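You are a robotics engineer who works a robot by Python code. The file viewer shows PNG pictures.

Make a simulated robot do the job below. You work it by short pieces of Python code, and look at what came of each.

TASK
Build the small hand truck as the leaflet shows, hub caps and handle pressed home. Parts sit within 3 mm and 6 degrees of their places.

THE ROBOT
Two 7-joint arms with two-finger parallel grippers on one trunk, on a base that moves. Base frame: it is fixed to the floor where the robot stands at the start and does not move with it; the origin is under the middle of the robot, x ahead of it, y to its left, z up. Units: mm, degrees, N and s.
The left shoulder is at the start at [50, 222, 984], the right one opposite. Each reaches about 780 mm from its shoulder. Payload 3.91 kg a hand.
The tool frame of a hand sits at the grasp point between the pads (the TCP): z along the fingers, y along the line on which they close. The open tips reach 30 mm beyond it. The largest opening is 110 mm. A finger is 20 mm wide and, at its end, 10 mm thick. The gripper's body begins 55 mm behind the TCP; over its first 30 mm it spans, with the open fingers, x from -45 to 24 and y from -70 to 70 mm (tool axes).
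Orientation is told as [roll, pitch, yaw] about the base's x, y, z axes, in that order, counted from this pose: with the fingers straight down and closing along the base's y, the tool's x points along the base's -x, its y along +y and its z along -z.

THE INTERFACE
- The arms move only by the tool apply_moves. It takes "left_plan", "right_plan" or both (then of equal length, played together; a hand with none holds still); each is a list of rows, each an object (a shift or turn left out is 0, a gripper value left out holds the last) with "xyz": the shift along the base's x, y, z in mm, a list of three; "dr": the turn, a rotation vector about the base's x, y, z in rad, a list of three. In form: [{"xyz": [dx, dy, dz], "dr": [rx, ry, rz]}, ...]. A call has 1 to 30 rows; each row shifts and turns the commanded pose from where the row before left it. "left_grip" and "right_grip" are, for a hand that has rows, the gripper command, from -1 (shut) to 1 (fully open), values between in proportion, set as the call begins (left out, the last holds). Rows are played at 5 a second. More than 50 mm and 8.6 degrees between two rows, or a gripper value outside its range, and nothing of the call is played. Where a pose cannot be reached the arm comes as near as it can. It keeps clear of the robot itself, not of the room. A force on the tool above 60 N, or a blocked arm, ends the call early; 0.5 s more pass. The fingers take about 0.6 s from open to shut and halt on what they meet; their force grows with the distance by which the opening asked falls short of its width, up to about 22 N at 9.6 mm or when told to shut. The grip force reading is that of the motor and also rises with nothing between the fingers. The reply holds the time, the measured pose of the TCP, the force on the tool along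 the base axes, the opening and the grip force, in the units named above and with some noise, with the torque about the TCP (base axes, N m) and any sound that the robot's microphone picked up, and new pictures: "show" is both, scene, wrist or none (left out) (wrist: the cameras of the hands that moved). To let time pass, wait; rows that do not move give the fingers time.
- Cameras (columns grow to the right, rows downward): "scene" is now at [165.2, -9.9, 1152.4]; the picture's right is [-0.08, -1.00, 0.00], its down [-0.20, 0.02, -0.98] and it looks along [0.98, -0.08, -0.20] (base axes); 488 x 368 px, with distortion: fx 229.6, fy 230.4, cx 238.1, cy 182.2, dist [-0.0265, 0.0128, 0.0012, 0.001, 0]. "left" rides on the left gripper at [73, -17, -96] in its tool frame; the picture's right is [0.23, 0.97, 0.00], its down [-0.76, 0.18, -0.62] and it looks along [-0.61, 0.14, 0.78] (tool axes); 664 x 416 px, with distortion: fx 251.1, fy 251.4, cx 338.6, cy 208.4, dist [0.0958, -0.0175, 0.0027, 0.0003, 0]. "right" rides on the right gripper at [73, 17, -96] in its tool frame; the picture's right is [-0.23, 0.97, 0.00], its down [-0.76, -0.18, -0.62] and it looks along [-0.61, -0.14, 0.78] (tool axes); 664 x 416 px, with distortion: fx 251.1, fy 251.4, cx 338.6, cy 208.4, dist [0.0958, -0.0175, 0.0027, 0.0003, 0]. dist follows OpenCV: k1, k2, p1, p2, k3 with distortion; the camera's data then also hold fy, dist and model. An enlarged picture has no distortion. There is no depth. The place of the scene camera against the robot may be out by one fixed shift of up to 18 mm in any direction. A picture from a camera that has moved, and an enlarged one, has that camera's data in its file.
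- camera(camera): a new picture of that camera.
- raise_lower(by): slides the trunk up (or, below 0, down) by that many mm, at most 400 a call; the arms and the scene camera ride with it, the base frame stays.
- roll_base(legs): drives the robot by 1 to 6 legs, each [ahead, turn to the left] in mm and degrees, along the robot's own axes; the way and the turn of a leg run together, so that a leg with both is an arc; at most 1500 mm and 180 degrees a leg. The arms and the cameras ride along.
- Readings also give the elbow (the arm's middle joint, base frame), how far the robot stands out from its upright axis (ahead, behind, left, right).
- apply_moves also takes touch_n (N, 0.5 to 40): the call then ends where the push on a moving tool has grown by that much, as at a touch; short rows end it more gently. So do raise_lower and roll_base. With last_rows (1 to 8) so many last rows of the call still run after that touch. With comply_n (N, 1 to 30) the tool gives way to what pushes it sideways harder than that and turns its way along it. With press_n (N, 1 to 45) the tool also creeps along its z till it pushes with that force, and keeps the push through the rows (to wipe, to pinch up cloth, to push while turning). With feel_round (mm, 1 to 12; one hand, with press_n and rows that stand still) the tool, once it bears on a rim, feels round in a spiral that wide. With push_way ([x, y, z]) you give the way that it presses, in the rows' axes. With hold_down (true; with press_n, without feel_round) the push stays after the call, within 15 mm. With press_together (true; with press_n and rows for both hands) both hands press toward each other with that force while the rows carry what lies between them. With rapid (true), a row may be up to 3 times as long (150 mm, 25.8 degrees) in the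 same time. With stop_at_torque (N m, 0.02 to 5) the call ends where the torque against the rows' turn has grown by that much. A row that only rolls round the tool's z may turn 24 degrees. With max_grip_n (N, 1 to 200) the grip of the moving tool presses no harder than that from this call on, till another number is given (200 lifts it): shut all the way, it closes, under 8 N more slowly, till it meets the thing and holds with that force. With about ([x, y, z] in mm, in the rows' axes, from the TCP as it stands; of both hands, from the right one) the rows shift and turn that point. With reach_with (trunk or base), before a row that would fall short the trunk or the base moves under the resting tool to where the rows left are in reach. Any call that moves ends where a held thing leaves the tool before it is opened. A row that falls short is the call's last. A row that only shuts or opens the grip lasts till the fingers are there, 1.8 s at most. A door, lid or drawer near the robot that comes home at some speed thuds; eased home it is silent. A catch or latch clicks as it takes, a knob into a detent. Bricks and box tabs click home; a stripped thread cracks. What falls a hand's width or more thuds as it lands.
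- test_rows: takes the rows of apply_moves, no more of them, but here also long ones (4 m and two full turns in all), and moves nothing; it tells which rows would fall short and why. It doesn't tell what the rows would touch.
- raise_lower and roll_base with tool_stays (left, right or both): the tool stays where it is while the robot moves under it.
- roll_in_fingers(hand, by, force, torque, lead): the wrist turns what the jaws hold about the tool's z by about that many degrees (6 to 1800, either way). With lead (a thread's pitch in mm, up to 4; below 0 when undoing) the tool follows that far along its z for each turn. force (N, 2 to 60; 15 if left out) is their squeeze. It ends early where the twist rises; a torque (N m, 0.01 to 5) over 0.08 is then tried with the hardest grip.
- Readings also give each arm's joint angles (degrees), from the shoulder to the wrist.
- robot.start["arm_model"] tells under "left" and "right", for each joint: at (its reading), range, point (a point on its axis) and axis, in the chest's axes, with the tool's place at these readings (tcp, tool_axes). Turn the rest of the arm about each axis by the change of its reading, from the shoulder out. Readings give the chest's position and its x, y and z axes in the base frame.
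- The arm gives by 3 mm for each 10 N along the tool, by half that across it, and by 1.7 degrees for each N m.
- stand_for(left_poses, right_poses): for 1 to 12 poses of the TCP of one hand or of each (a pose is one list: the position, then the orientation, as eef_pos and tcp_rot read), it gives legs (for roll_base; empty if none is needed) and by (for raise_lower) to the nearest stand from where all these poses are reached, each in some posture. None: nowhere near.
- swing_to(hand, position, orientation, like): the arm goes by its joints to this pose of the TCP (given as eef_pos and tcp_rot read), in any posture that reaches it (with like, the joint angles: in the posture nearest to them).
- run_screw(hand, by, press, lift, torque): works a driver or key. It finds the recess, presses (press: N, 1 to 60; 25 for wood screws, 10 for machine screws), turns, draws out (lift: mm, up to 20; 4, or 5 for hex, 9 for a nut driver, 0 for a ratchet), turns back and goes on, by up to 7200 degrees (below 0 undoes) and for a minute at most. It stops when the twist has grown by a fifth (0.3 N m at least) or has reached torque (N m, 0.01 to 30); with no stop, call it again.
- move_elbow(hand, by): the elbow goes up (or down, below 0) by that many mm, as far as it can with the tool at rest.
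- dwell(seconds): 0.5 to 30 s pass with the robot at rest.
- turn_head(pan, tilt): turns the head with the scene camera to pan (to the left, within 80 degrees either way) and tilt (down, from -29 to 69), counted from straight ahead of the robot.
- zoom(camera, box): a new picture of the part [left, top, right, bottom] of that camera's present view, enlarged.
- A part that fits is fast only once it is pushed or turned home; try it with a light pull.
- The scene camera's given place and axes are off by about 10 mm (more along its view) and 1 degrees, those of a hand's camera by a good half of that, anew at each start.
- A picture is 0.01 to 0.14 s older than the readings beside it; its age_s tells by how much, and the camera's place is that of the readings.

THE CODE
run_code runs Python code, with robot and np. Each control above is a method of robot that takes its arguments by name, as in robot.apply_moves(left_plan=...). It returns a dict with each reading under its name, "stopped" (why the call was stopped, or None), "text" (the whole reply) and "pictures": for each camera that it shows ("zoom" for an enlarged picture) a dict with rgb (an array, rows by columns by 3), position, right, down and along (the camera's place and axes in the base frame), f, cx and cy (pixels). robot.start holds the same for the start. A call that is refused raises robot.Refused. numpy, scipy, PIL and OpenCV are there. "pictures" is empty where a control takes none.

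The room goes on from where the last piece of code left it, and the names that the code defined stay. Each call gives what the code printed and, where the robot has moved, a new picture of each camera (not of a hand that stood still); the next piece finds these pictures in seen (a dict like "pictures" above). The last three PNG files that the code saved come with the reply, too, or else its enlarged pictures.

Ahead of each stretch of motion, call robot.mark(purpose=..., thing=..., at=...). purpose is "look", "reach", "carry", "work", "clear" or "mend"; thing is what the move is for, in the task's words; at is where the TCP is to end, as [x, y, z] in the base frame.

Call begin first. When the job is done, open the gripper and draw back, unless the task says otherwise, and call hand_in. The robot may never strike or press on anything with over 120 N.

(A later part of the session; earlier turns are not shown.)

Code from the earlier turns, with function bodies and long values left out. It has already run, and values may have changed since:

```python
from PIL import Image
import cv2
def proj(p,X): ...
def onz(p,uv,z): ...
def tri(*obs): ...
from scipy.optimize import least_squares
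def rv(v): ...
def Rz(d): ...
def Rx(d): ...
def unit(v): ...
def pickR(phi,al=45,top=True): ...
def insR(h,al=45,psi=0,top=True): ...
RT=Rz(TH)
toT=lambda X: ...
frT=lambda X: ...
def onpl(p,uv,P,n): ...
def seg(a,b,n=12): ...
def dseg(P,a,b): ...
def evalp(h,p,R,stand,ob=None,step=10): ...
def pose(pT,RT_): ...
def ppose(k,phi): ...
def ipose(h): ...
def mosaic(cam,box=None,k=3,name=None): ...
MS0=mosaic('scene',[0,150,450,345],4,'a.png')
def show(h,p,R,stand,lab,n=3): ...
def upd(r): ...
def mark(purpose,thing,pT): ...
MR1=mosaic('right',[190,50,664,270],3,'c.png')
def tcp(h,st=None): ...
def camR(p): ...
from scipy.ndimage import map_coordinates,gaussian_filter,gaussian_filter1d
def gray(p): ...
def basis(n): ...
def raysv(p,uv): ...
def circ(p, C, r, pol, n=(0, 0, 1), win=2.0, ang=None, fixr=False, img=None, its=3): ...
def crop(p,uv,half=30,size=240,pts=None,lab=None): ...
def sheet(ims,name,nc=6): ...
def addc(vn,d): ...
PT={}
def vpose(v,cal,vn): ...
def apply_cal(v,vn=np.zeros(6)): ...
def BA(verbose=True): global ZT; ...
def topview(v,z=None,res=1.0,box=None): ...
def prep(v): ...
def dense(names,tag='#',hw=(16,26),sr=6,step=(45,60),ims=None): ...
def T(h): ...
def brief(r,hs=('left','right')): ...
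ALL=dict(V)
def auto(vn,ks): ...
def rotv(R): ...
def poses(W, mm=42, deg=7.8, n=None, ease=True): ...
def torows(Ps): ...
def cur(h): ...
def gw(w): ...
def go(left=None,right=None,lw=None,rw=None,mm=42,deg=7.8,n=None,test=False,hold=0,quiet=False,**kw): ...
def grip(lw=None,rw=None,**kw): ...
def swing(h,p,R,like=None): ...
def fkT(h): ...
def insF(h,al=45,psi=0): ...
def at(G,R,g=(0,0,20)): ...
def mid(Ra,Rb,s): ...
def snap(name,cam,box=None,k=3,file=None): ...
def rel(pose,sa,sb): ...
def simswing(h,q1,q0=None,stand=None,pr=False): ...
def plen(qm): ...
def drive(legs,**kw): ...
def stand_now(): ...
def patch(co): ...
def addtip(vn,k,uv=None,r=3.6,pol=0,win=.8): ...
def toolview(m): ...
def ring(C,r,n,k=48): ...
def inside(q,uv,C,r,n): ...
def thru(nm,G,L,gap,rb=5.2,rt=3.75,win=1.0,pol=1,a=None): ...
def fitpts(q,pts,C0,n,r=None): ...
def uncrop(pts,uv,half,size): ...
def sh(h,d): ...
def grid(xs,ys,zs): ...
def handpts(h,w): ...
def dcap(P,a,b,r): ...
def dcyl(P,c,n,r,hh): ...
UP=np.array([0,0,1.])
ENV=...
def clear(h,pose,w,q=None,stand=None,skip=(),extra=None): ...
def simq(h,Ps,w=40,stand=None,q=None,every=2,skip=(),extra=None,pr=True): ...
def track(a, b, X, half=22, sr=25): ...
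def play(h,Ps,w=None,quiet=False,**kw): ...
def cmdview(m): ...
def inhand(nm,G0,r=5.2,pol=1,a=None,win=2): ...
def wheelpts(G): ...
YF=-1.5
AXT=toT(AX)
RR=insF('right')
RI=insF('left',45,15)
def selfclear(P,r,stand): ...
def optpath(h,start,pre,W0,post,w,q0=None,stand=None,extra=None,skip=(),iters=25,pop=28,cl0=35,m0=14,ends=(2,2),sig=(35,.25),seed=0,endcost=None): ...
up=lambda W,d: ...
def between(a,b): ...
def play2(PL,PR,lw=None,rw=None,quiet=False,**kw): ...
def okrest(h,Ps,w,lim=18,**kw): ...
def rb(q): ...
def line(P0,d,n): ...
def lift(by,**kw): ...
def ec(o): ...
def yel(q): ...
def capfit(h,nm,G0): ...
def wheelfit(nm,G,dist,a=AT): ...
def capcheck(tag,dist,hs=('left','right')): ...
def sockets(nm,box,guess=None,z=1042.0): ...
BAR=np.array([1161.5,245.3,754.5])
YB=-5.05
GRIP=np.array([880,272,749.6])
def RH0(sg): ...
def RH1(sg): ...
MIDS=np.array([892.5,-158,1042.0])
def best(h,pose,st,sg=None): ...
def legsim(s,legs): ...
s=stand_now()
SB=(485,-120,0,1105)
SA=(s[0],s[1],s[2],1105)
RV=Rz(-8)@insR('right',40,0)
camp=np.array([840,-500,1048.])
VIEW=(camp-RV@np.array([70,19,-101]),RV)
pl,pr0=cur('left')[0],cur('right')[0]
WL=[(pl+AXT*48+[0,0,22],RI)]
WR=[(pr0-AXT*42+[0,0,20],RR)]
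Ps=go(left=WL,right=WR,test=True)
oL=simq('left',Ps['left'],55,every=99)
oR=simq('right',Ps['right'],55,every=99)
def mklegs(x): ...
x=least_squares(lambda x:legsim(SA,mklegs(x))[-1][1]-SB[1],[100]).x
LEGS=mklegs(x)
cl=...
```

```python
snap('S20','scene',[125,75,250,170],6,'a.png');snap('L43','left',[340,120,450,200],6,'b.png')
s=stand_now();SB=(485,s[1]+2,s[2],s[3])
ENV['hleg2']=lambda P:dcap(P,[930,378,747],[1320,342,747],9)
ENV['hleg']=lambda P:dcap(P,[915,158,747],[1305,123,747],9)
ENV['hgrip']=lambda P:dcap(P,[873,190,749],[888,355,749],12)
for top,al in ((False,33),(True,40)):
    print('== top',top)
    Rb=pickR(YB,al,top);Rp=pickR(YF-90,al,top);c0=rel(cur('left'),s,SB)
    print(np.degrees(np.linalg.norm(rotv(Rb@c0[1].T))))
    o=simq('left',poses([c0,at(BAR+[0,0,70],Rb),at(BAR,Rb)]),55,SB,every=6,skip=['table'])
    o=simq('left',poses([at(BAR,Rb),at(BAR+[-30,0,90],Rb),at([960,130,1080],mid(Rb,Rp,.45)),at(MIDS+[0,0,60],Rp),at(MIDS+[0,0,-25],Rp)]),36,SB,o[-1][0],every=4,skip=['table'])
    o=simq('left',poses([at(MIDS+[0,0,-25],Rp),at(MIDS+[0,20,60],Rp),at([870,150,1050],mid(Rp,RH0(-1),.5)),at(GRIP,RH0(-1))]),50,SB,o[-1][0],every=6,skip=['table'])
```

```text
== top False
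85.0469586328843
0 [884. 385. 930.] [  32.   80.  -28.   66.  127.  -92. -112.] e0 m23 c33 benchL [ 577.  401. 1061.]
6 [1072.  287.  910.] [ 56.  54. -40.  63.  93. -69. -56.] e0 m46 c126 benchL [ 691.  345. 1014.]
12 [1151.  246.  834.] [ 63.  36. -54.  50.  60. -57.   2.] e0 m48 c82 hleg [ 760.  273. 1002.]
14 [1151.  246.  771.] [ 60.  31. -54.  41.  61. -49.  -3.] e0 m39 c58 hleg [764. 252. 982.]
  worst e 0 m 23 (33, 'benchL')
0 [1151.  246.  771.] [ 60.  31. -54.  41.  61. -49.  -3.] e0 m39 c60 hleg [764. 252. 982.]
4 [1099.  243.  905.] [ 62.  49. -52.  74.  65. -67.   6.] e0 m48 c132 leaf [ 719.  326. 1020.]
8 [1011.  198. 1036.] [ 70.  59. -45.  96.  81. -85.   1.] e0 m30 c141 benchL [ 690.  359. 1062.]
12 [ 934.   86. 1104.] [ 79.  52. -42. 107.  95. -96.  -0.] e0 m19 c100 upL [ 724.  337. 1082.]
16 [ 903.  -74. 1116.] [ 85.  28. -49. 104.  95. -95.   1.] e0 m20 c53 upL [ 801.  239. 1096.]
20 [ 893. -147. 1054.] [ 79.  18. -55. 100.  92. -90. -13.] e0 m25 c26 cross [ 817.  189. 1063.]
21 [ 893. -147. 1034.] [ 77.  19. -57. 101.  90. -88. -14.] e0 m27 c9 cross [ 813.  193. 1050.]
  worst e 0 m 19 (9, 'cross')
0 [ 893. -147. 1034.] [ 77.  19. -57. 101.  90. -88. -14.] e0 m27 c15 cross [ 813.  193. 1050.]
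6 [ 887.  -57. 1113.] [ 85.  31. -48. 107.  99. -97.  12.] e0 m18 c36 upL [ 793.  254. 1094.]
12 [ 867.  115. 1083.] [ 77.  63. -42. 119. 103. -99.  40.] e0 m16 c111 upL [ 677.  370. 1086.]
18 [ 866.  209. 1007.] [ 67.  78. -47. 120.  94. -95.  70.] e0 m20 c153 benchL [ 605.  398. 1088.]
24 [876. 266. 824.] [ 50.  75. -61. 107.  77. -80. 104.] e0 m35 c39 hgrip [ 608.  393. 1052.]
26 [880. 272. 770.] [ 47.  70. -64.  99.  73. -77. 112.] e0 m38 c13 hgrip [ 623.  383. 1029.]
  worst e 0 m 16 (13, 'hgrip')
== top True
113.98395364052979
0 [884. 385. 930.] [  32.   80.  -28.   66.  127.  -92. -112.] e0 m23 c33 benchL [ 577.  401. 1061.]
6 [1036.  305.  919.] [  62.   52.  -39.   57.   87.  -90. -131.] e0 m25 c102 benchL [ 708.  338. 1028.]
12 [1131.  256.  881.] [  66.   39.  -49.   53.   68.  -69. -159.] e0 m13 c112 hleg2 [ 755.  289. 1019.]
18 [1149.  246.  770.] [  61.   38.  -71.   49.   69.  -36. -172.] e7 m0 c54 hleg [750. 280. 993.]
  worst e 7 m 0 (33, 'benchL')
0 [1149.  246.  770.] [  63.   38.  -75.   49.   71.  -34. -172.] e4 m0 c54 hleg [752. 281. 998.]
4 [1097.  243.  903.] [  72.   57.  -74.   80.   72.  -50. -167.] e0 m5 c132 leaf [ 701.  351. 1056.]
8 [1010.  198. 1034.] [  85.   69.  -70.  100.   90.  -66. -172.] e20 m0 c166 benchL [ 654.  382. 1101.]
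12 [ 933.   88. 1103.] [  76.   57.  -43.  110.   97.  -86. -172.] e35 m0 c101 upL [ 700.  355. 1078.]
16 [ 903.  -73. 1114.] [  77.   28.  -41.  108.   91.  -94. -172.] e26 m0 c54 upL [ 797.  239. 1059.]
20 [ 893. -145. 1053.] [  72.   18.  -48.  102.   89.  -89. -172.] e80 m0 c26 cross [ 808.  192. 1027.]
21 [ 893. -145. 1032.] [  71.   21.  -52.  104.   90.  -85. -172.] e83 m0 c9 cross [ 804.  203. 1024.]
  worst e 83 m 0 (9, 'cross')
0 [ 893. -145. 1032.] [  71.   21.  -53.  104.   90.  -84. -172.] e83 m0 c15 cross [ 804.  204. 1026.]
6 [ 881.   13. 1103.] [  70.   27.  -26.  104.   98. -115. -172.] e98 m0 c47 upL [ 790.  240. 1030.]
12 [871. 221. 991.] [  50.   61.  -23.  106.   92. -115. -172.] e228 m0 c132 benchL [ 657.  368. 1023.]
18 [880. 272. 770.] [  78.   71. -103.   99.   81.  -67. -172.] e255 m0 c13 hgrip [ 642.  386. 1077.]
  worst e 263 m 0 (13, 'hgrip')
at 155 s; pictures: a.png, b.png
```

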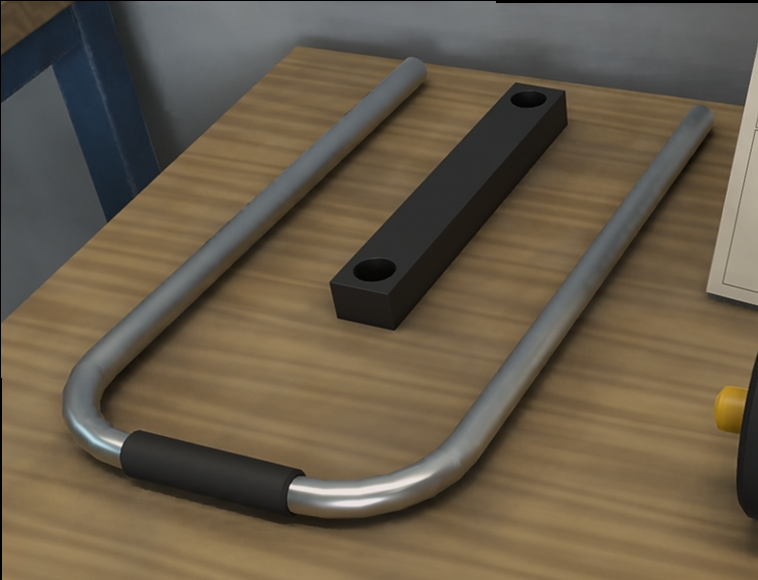

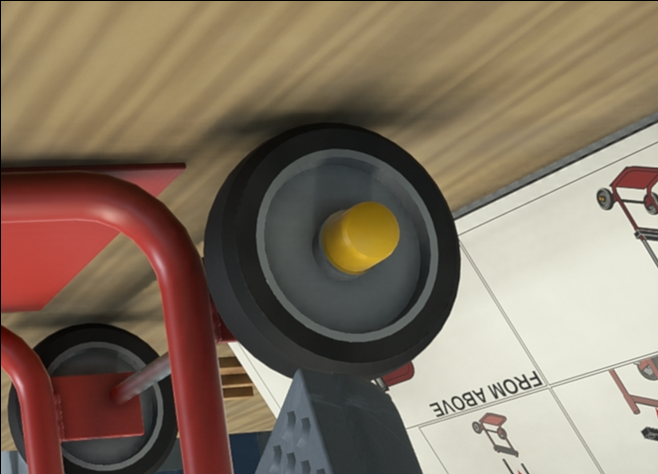

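```python
SB=(490,s[1]+2,s[2],s[3]);ALB=30
Rb=pickR(YB,ALB,False);Rp=pickR(YF-90,ALB,False)
WL=[rel(at(BAR+[0,0,55],Rb),SB,s)];WR=[rel(VIEW,SB,s)]
Ps=go(left=WL,right=WR,test=True);oL=simq('left',Ps['left'],55,every=99);oR=simq('right',Ps['right'],110,every=99)
cl=[min(clear('left',rel(WL[-1],s,st),55,oL[-1][0],tuple(st))[0],clear('right',rel(WR[-1],s,st),110,oR[-1][0],tuple(st))[0]) for st in legsim(s,[[183,0]])];print(np.round(cl))
if min(cl)>25 and min(x[3] for x in oL+oR)>25:
    mark('reach','cross bar',at(BAR+[0,0,55],Rb)[0])
    r=go(left=WL,right=WR,rw=110,lw=60)
    r=drive([[183,0]])
    snap('L44','left',[220,40,460,270],3,'a.png');snap('R25','right',[200,80,480,260],4,'b.png');snap('S21','scene',[70,60,440,260],4,'c.png')
```

```text
13 rows: every row is in reach
0 [705. 383. 930.] [  32.   80.  -28.   66.  127.  -92. -112.] e0 m23 c33 benchL [ 399.  399. 1061.]
13 [968. 244. 827.] [ 64.  35. -54.  48.  60. -60.   1.] e0 m46 c58 table [ 586.  265. 1003.]
  worst e 0 m 23 (29, 'benchL')
0 [735. -98. 929.] [ 61.  30. -61. 102.  91. -68. -32.] e0 m42 c67 cross [ 598. -470.  986.]
13 [ 693. -383. 1037.] [ 49.  82. -35. 110. 131. -76. -56.] e0 m33 c150 upR [ 413. -630. 1083.]
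  worst e 0 m 29 (67, 'cross')
[58. 58. 58. 58. 58. 58. 58. 58. 58. 58. 58.]
t 158.0 stopped: None chest [ 306.92 -115.15 1105.4 ]
  left [970.44 243.31 824.1 ] F [0.73 0.22 0.7 ] M [ 0.01 -0.01  0.01] w 59.8 g 0.1 q [ 63.  33. -51.  47.  58. -61.   0.] E [ 589.  262. 1000.]
  right [ 694.31 -385.72 1037.5 ] F [0.71 0.02 0.4 ] M [-0.01 -0.02  0.  ] w 109.8 g 0.0 q [ 49.  81. -34. 109. 130. -77. -55.] E [ 416. -629. 1077.]
  + left joints allow a turn about the tool's z of [170.0, -180.0]
  + right joints allow a turn about the tool's z of [230.0, -130.0]
  + stops so far 2
   err [ 2.18 -0.87 -2.72] [ 0.3   0.37 -0.1 ]
   err [ 1.75 -2.25  0.8 ] [-0.18  0.16  0.15]
t 159.3 stopped: None chest [ 491.63 -115.12 1104.6 ]
  left [1154.72  242.38  822.1 ] F [ 1.06 -0.43  1.6 ] M [-0.01  0.02 -0.01] w 59.8 g 0.1 q [ 63.  33. -51.  47.  58. -61.  -0.] E [ 772.  259. 1001.]
  right [ 878.63 -383.03 1036.4 ] F [ 0.84  0.3  -0.2 ] M [-0.01  0.06  0.09] w 109.8 g 0.0 q [ 49.  81. -34. 109. 130. -77. -55.] E [ 600. -630. 1079.]
  + stops so far 2
right err [1.8  1.03 0.5 ] [-0.18  0.16  0.15]
left err [ 1.19 -0.76 -3.92] [ 0.41  0.66 -0.16]
(491.62762934586556, -115.12047630097891, 0.5311153862859239, 1104.6)
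at 159 s; pictures: scene, right, left, a.png, b.png, c.png
```

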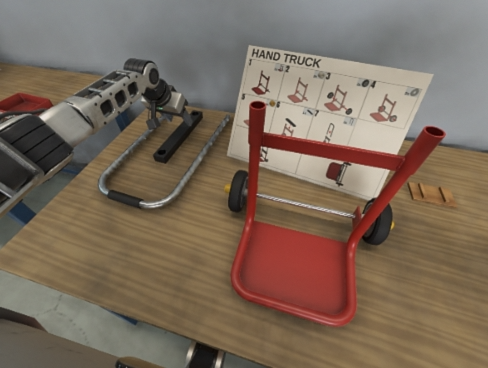

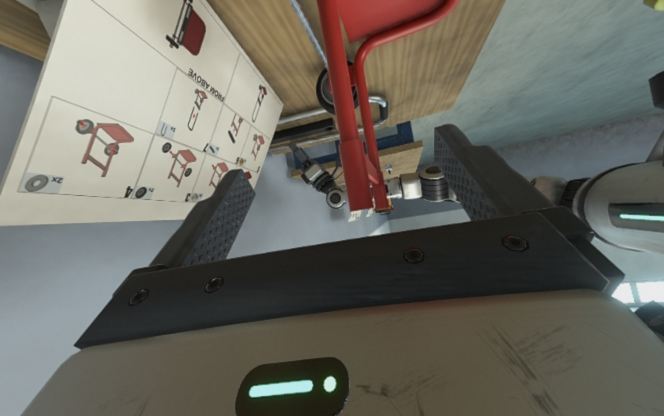

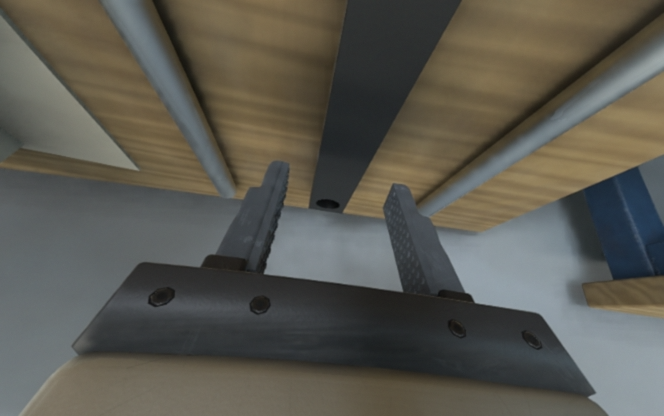

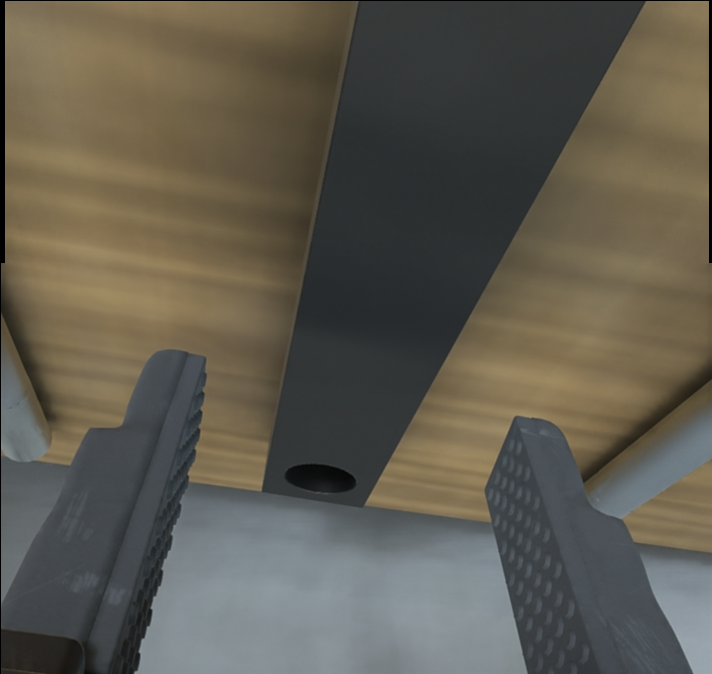

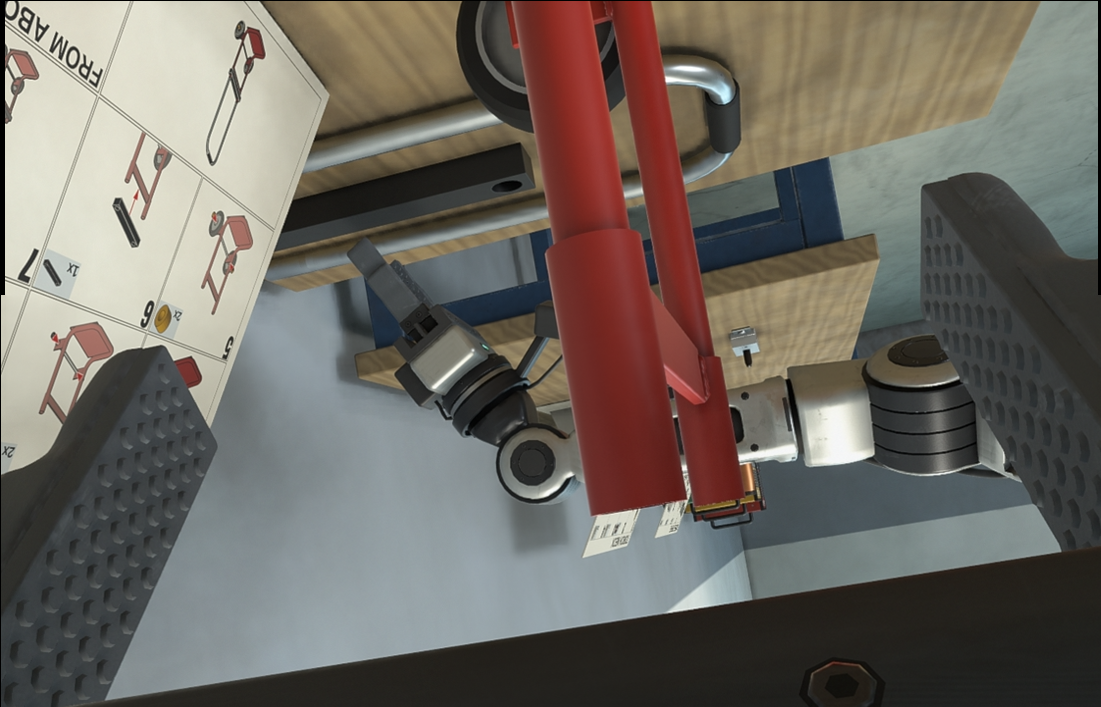

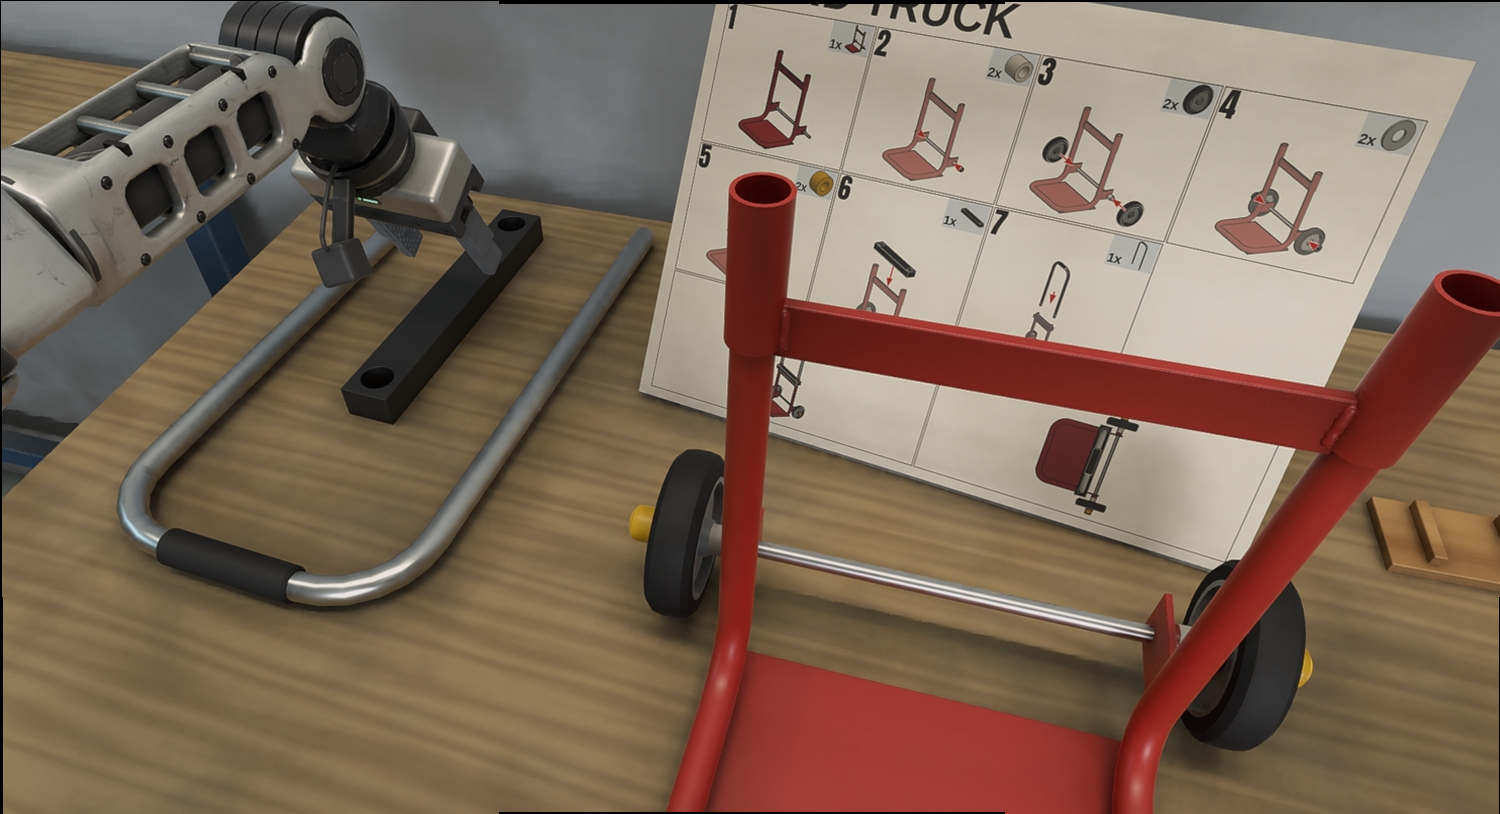

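```python
m=ALL['L44']
P=[toT(onz(m,uv,762.7)) for uv in [(357,3),(263,492),(363,507),(645,3)]];print(P,np.degrees(np.arctan2(*(P[1]-P[0])[1::-1])),np.degrees(np.arctan2(*(P[2]-P[3])[1::-1])))
C,rr,e,E=circ(m,onz(m,(321,478),762.7),12,1,win=2.5);HF=toT(C);print(HF,rr,e)
for nm,uvs in (('S21',[(377,377),(511,225)]),('S20',[(374,269),(528,99)])):
    m=ALL[nm];print([(toT(c[0]),round(c[1],2)) for c in [circ(m,onz(m,uv,762.7),12,1,win=2.5) for uv in uvs]])
m=ALL['S21'];top=onz(m,(387,397),762.7);print([toT(onz(m,uv,762.7)) for uv in [(341,388),(387,397),(541,216),(502,210)]],toT(onpl(m,(392,423),top,RT[:,0])))
yb=np.degrees(np.arctan2(*(P[1]-P[0]+P[2]-P[3])[1::-1]));print(yb)
Gb=HF-Rz(yb)@[110,0,0];Gb[2]=755.0;Rb=pickR(yb,ALB,False)
tp,tR=T('left');W=at(Gb,Rb);W=(cur('left')[0]+W[0]-tp,Rb@tR.T@cur('left')[1]);print(Gb,W[0]-cur('left')[0])
if np.linalg.norm(Gb-BAR)<6:
    mark('reach','cross bar',W[0]);r=go(left=[W],mm=20)
    if np.linalg.norm(r['left_force'])<3.5: r=grip(lw=0)
    snap('L45','left',[260,130,420,270],4,'a.png');snap('S22','scene',[135,90,225,170],6,'b.png')
```

```text
[array([1106.96,  232.18,  762.7 ]), array([1290.07,  217.1 ,  762.7 ]), array([1292.44,  253.9 ,  762.7 ]), array([1100.64,  270.81,  762.7 ])] -4.706698766608353 -5.038414220498964
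[1271.85  236.82  762.7 ] 11.98027068722042 0.15185028127974842
[(array([1052.95,  255.71,  762.7 ]), np.float64(12.13)), (array([1271.62,  236.62,  762.7 ]), np.float64(11.96))]
[(array([1051.94,  255.86,  762.7 ]), np.float64(12.15)), (array([1270.55,  237.09,  762.7 ]), np.float64(12.07))]
[array([1035.56,  275.55,  762.7 ]), array([1034.85,  238.52,  762.7 ]), array([1289.63,  215.05,  762.7 ]), array([1290.51,  252.76,  762.7 ])] [1034.85  241.54  736.22]
-4.8764443600753715
[1162.24  246.17  755.  ] [ -2.44   4.64 -49.78]
t 160.5 stopped: None chest [ 491.14 -114.96 1104.5 ]
  left [1151.93  246.84  774.  ] F [ 0.36  1.37 -0.4 ] M [0.   0.01 0.  ] w 59.8 g 0.1 q [ 59.  30. -50.  40.  58. -54.  -4.] E [770. 248. 979.]
  + left joints allow a turn about the tool's z of [170.0, -190.0]
  + stops so far 2
   err [ 0.84 -0.94 -2.24] [0.39 0.47 0.12]
t 161.5 stopped: None chest [ 491.04 -114.95 1104.5 ]
  left [1151.81  246.66  774.  ] F [ 0.98 -0.22  0.4 ] M [ 0.01 -0.02 -0.01] w 37.5 g 22.1 q [ 59.  30. -50.  40.  58. -54.  -4.] E [770. 248. 979.]
  + left_mean force [0.14, 0.16, 0.14]
  + right_mean force [0.15, 0.15, 0.19]
  + left joints allow a turn about the tool's z of [170.0, -190.0]
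  + stops so far 2
at 162 s; pictures: scene, left, a.png, b.png
```

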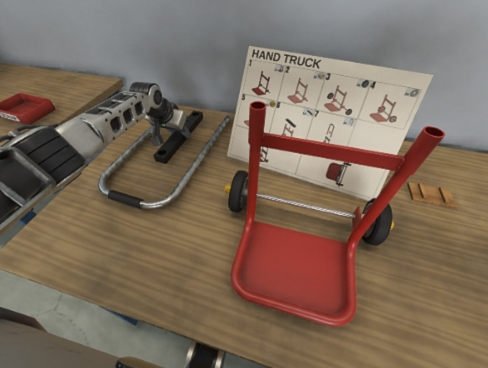

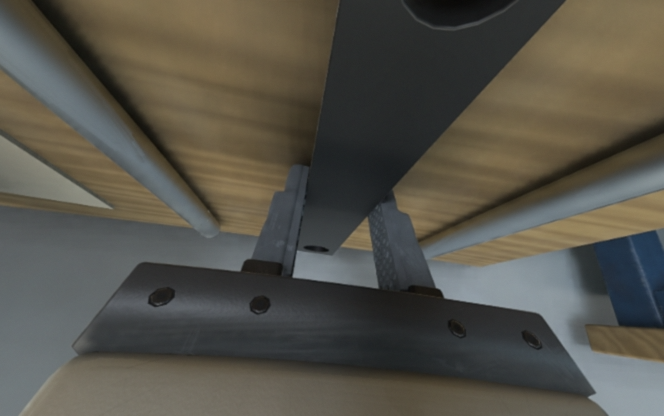

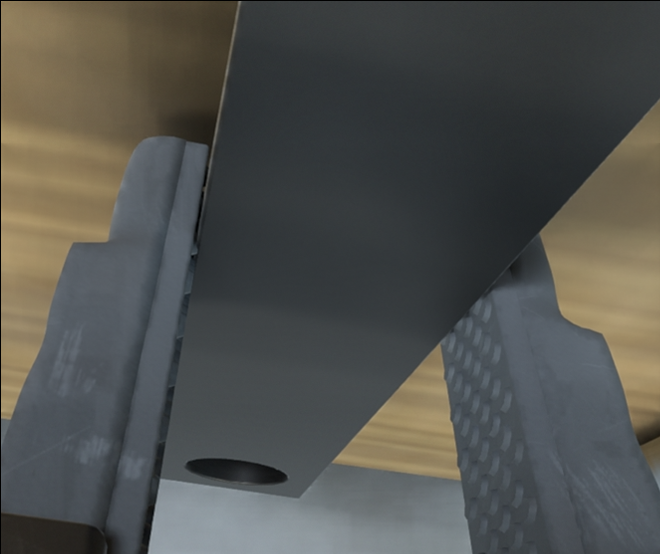

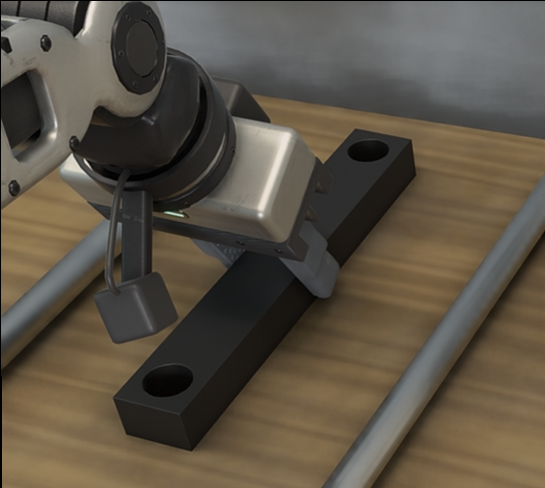

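```python
tp,tR=T('left');BT=(tR.T@(np.array([1162.2,246.3,762.9])-tp),tR.T@Rz(-4.9));print(BT)
m=snap('S23','scene',[235,85,460,160],5)
SO={};ims=[]
for k in ('soL','soR'):
    C=PT[k]+frT([0,-3.5,0])
    for _ in range(2): C,rr,e,E=circ(m,np.r_[C[:2],1042.0],9.75,1,win=1.8)
    SO[k]=toT(C);print(k,SO[k],rr,e);ims.append(crop(m,proj(m,C),70,400,pts=E))
mr=ALL['R25'];ims.append(crop(mr,proj(mr,frT(SO['soR'])),130,400,pts=np.vstack([proj(mr,ring(frT(SO[k]),11.5,UP)) for k in SO])));sheet(ims,'c.png')
d=SO['soL']-SO['soR'];YS=-np.degrees(np.arctan2(d[0],d[1]));MIDS=(SO['soL']+SO['soR'])/2;print(YS,np.linalg.norm(d),MIDS)
def barpose(top,yaw): R=Rz(yaw)@BT[1].T;return (np.array(top,float)-R@BT[0],R)
bp=grid(np.linspace(-128,128,12),[-19,19],[0,-25.3])@BT[1].T+BT[0];BARX=np.c_[bp,np.zeros(len(bp))]
W=[barpose([1150,246,815],-5),barpose([990,170,1060],-35),barpose(MIDS+[5,60,25+55],YS-84),barpose(MIDS+[0,0,25+25],YS-90)]
Ps=poses([cur('left')]+W)+[barpose(MIDS+[0,0,25.3+9],YS-90)];o=simq('left',Ps,38,extra=BARX,every=99);print([round(x[3]) for x in o]);go(left=W,test=True);
```

```text
(array([-3.37,  0.48, 14.82]), array([[-0.86, -0.  , -0.5 ],
       [-0.01,  1.  ,  0.  ],
       [ 0.5 ,  0.  , -0.86]]))
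soL [ 895.97  -47.32 1042.  ] 9.727259168808812 0.052754387446619866
soR [ 889.75 -267.73 1042.  ] 9.762283770844707 0.05251359235886266
-1.6156607767072189 220.49625746743845 [ 892.86 -157.52 1042.  ]
0 [1151.  248.  776.] [ 59.  31. -50.  42.  58. -54.  -3.] e0 m40 c1 table [769. 251. 980.]
20 [ 893. -147. 1087.] [ 82.  14. -51.  97.  93. -98. -10.] e0 m17 c13 upR [ 829.  170. 1078.]
  worst e 0 m 11 (1, 'table')
[1, 21, 61, 89, 108, 117, 97, 84, 110, 144, 149, 136, 95, 64, 47, 45, 51, 51, 34, 25, 13]
19 rows: every row is in reach
at 162 s; pictures: scene, c.png
```

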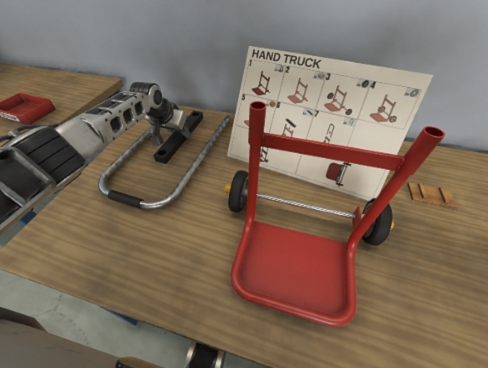

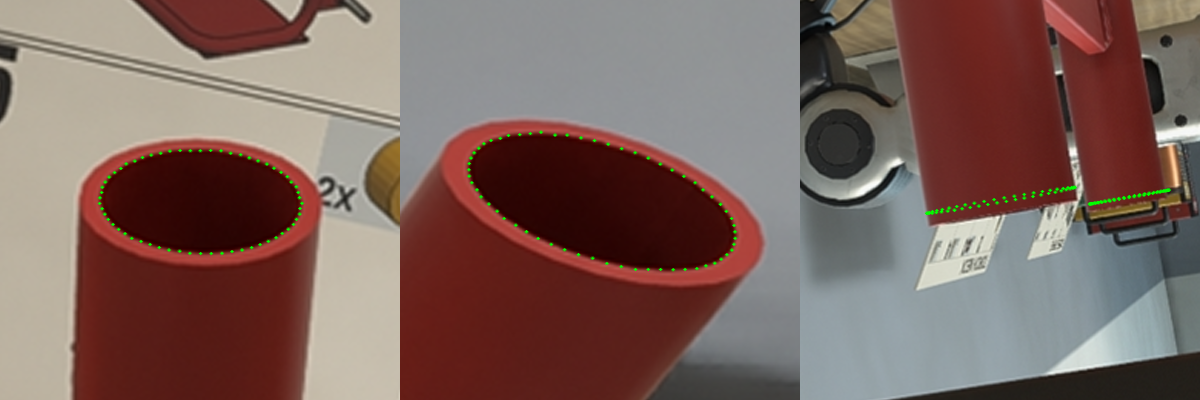

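```python
snap('R26','right',[315,170,425,239],6)
mark('carry','cross bar',Ps[-1][0]);r=play('left',Ps)
snap('L46','left',[260,0,580,270],3,'a.png');snap('R27','right',[315,170,425,239],6,'b.png');snap('S24','scene',[235,50,488,160],5,'c.png');
```

```text
t 165.9 stopped: None chest [ 491.15 -114.86 1104.5 ]
  left [ 893.82 -145.86 1084.6 ] F [ 0.19 -0.12 -1.4 ] M [ 0.04 -0.   -0.01] w 37.5 g 22.0 q [ 84.  16. -54.  97.  94. -95. -11.] E [ 829.  175. 1088.]
  + left joints allow a turn about the tool's z of [160.0, -180.0]
  + stops so far 2
   err [ 1.2   1.27 -2.8 ] [ 0.39 -0.36 -0.18]
at 166 s; pictures: scene, left, a.png, b.png, c.png
```

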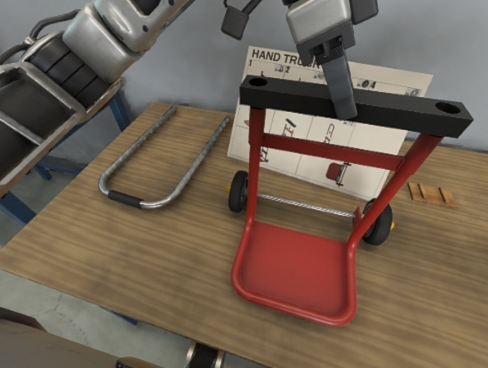

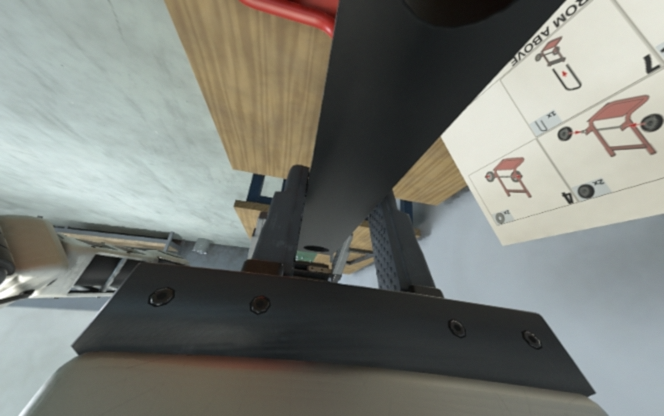

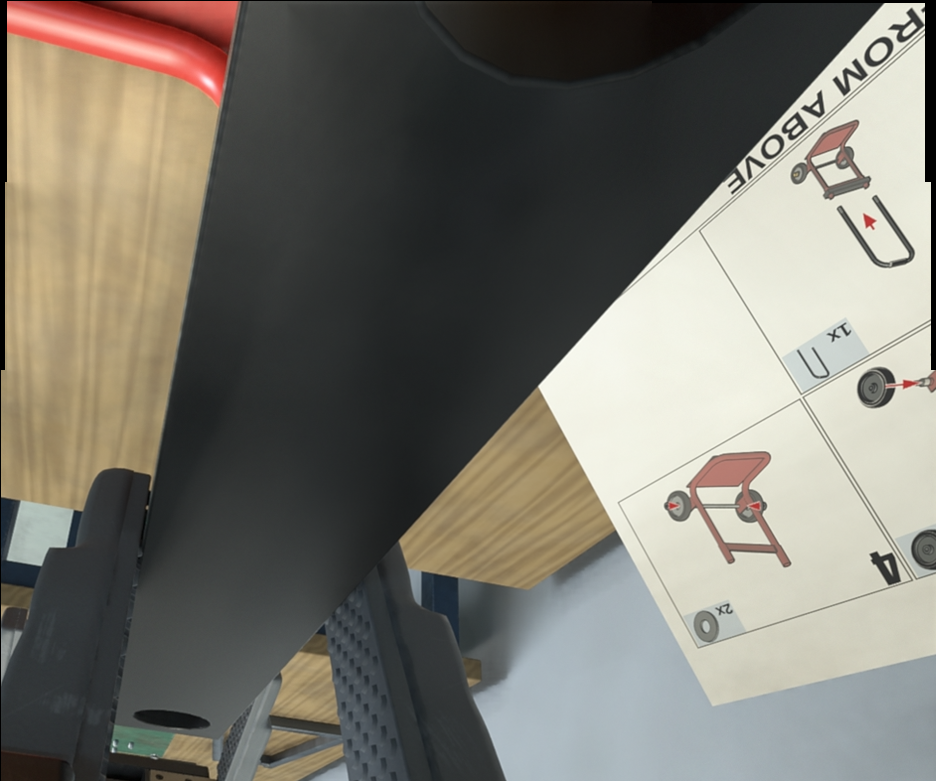

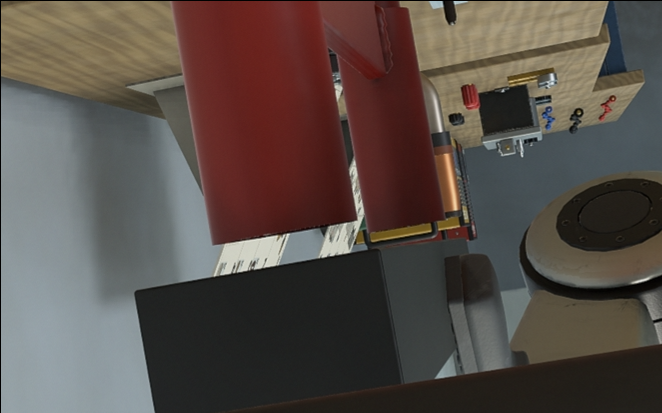

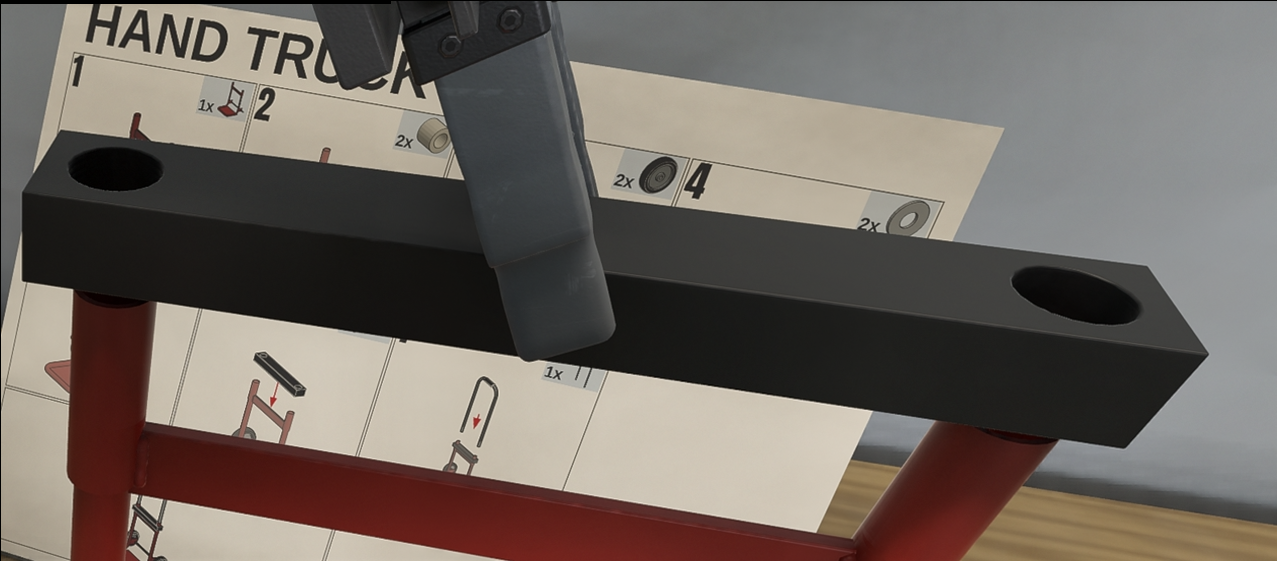

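```python
def tview(m):
    q=dict(m);q['position']=toT(m['position']);q['right'],q['down'],q['along']=(RT.T@camR(m)).T
    if 'lg' not in m: m['lg']=np.stack([gaussian_filter(np.sqrt(m['rgb'][...,c].astype(np.float32)+8),.7) for c in range(3)])
    q['lg']=m['lg'];return q
def moved(q,d):
    o=dict(q);o['position']=q['position']+d[:3];o['right'],o['down'],o['along']=(rv(np.radians(d[3:6]))@camR(q)).T;return o
def sil(q,a,b,r,side,n=12):
    P=seg(a,b,n);ax=unit(np.array(b)-a);d=P-q['position'];d-=np.outer(d@ax,ax);L=np.linalg.norm(d,axis=1)[:,None];d/=L
    return P+r*(side*np.cross(ax,d)*np.sqrt(1-(r/L)**2)-d*r/L)
def edgefit(model,x0,sig,wins=(14,6,3),draw=None):
    x=np.array(x0,float);x0=x.copy()
    for w in wins:
        M=[]
        for q,P in model(x):
            uv=proj(q,P);t=np.gradient(uv,axis=0);t/=np.linalg.norm(t,axis=1)[:,None]+1e-9;nn=np.c_[-t[:,1],t[:,0]]
            s_=np.arange(-w-1,w+1.01,.25);S=uv[:,None]+nn[:,None]*s_[None,:,None]
            v=np.stack([map_coordinates(c,[S[...,1],S[...,0]],order=1,mode='nearest') for c in q['lg']])
            g=np.linalg.norm(gaussian_filter1d(v,2,axis=2,order=1,mode='nearest'),axis=0)*4
            k=(g*np.exp(-(s_/w)**2/1.5)).argmax(1);H,W_=q['rgb'].shape[:2]
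            E=uv+nn*s_[k][:,None];ok=(g.max(1)>.12)&(abs(s_[k])<=w)&(E[:,0]>4)&(E[:,1]>4)&(E[:,0]<W_-5)&(E[:,1]<H-5)
            M.append((E,nn,ok))
        def fun(x): return np.concatenate([(((proj(q,P)-E)*nn).sum(1)*ok)/.6 for (q,P),(E,nn,ok) in zip(model(x),M)])
        def f2(x):
            e=fun(x);return np.r_[np.sign(e)*np.sqrt(np.log1p((e/(w/3))**2))*(w/3),(x-x0)/sig]
        x=least_squares(f2,x,diff_step=None,x_scale=sig).x
    e=fun(x)*.6;print('edge med %.2f px, n %d, >1.5px %d'%(np.median(abs(e[e!=0])),(e!=0).sum(),(abs(e)>1.5).sum()))
    if draw:
        ims={}
        for (q,P),(E,nn,ok) in zip(model(x),M):
            im=ims.setdefault(q['cam'],cv2.resize(np.clip(255*(q['rgb']/255.)**.7,0,255).astype(np.uint8),None,fx=1.5,fy=1.5,interpolation=cv2.INTER_CUBIC))
            for u_,k in zip(proj(q,P),ok): cv2.circle(im,tuple(np.round(((u_+.5)*1.5-.5)*8).astype(int).tolist()),9,(0,255,0) if k else (255,255,0),-1,cv2.LINE_AA,3)
        for (k,im),nm in zip(ims.items(),draw): Image.fromarray(im).save(nm)
    return x
def sockcurves(qs,qr,ro):
    C=[]
    for k in SO:
        for sd in (1,-1):
            C.append((qs,sil(qs,SO[k]-[0,0,38],SO[k]-[0,0,12],ro,sd,10)));C.append((qr,sil(qr,SO[k]-[0,0,28],SO[k]-[0,0,2],ro,sd,10)))
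        d=unit((qr['position']-SO[k])*[1,1,0]);C.append((qr,np.array([SO[k]+ro*(Rz(a)@d) for a in np.linspace(-55,55,8)])))
        d=unit((qs['position']-SO[k])*[1,1,0]);C.append((qs,np.array([SO[k]-[0,0,SH_]+ro*(Rz(a)@d) for a in np.linspace(-50,50,8)])))
    return C
SH_=65.0
qs,qr=tview(ALL['S23']),tview(ALL['R26'])
def m0(x):
    global SH_
    SH_=x[7];return sockcurves(qs,moved(qr,x[:6]),x[6])
xc=edgefit(m0,[0,0,-1.6,0,0,0,11.7,65],np.array([1.5,1,1.5,.2,.2,.2,.3,2]),(6,3,3));print(xc);SH_=xc[7];RO=xc[6]
def barfit(ns,nr,draw=('a.png','b.png')):
    qs,qr=tview(ALL[ns]),tview(ALL[nr])
    for q,ref in ((qs,'S23'),(qr,'R26')):
        t=tview(ALL[ref])
        for k in ('position','right','down','along'): q[k]=t[k]
    qr=moved(qr,xc[:6]);tp,tR=T('left');c0=tp+tR@BT[0];R0=tR@BT[1]
    def model(x):
        a,b=moved(qs,np.r_[x[10:13],0,0,0]),moved(qr,x[13:19]);c=c0+x[:3];R=rv(np.radians(x[3:6]))@R0;L,W_,H,rh=x[6:10]
        E=lambda p,q_,n=14:seg(p,q_,n+2)[1:-1]@R.T+c
        C=[(a,E([-L,-W_,-H],[-8,-W_,-H])),(a,E([20,-W_,-H],[L,-W_,-H])),(a,E([-L,-W_,0],[-20,-W_,0])),(a,E([20,-W_,0],[L,-W_,0])),(a,E([-L,W_,0],[-25,W_,0])),(a,E([35,W_,0],[L,W_,0])),
           (a,E([-L,-W_,0],[-L,W_,0],8)),(a,E([L,-W_,0],[L,W_,0],8)),(a,E([-L,-W_,0],[-L,-W_,-H],8)),(a,E([L,-W_,0],[L,-W_,-H],8)),
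           (a,ring([110,0,0],rh,UP,24)@R.T+c),(a,ring([-110,0,0],rh,UP,24)@R.T+c),
           (b,E([L,-W_,-H],[L,W_,-H])),(b,E([L,W_,-H],[L,W_,-H+17])),(b,E([L,-W_,-H],[L,-W_,-H+17])),(b,E([-L,-W_,-H],[-L,-W_,-H+20],8))]
        return C+sockcurves(a,b,RO)
    x=edgefit(model,np.r_[np.zeros(6),128,19,25.3,12.1,np.zeros(9)],np.r_[2,2,2,.6,.6,.6,.6,.3,.6,.3,.4,.4,.4,.3,.3,.3,.05,.05,.05],(10,5,3),draw)
    c=c0+x[:3];R=rv(np.radians(x[3:6]))@R0;print(x)
    dl=SO['soL']-(c+R@[-110,0,-x[8]]);dr=SO['soR']-(c+R@[110,0,-x[8]]);rot=np.degrees(rotv(Rz(YS-90)@R.T));print('socket minus hole: L',dl,'R',dr,'rot needed',rot)
    return dl,dr,rot,c+R@[0,0,-x[8]]
dl,dr,rot,cb=barfit('S24','R27')
```

```text
edge med 0.26 px, n 100, >1.5px 6
[ 2.47 -0.2  -2.48 -0.01 -0.06  0.25 11.66 64.71]
edge med 0.24 px, n 316, >1.5px 6
[  1.53   1.39  -1.54  -0.11  -0.17   0.03 129.89  18.79  24.58  12.17   0.41   0.17  -0.8    0.12  -0.28   0.22  -0.04  -0.02  -0.01]
socket minus hole: L [-3.26 -2.6  -5.88] R [-2.71 -3.11 -4.76] rot needed [-0.28  0.52  0.15]
at 166 s; pictures: a.png, b.png
```

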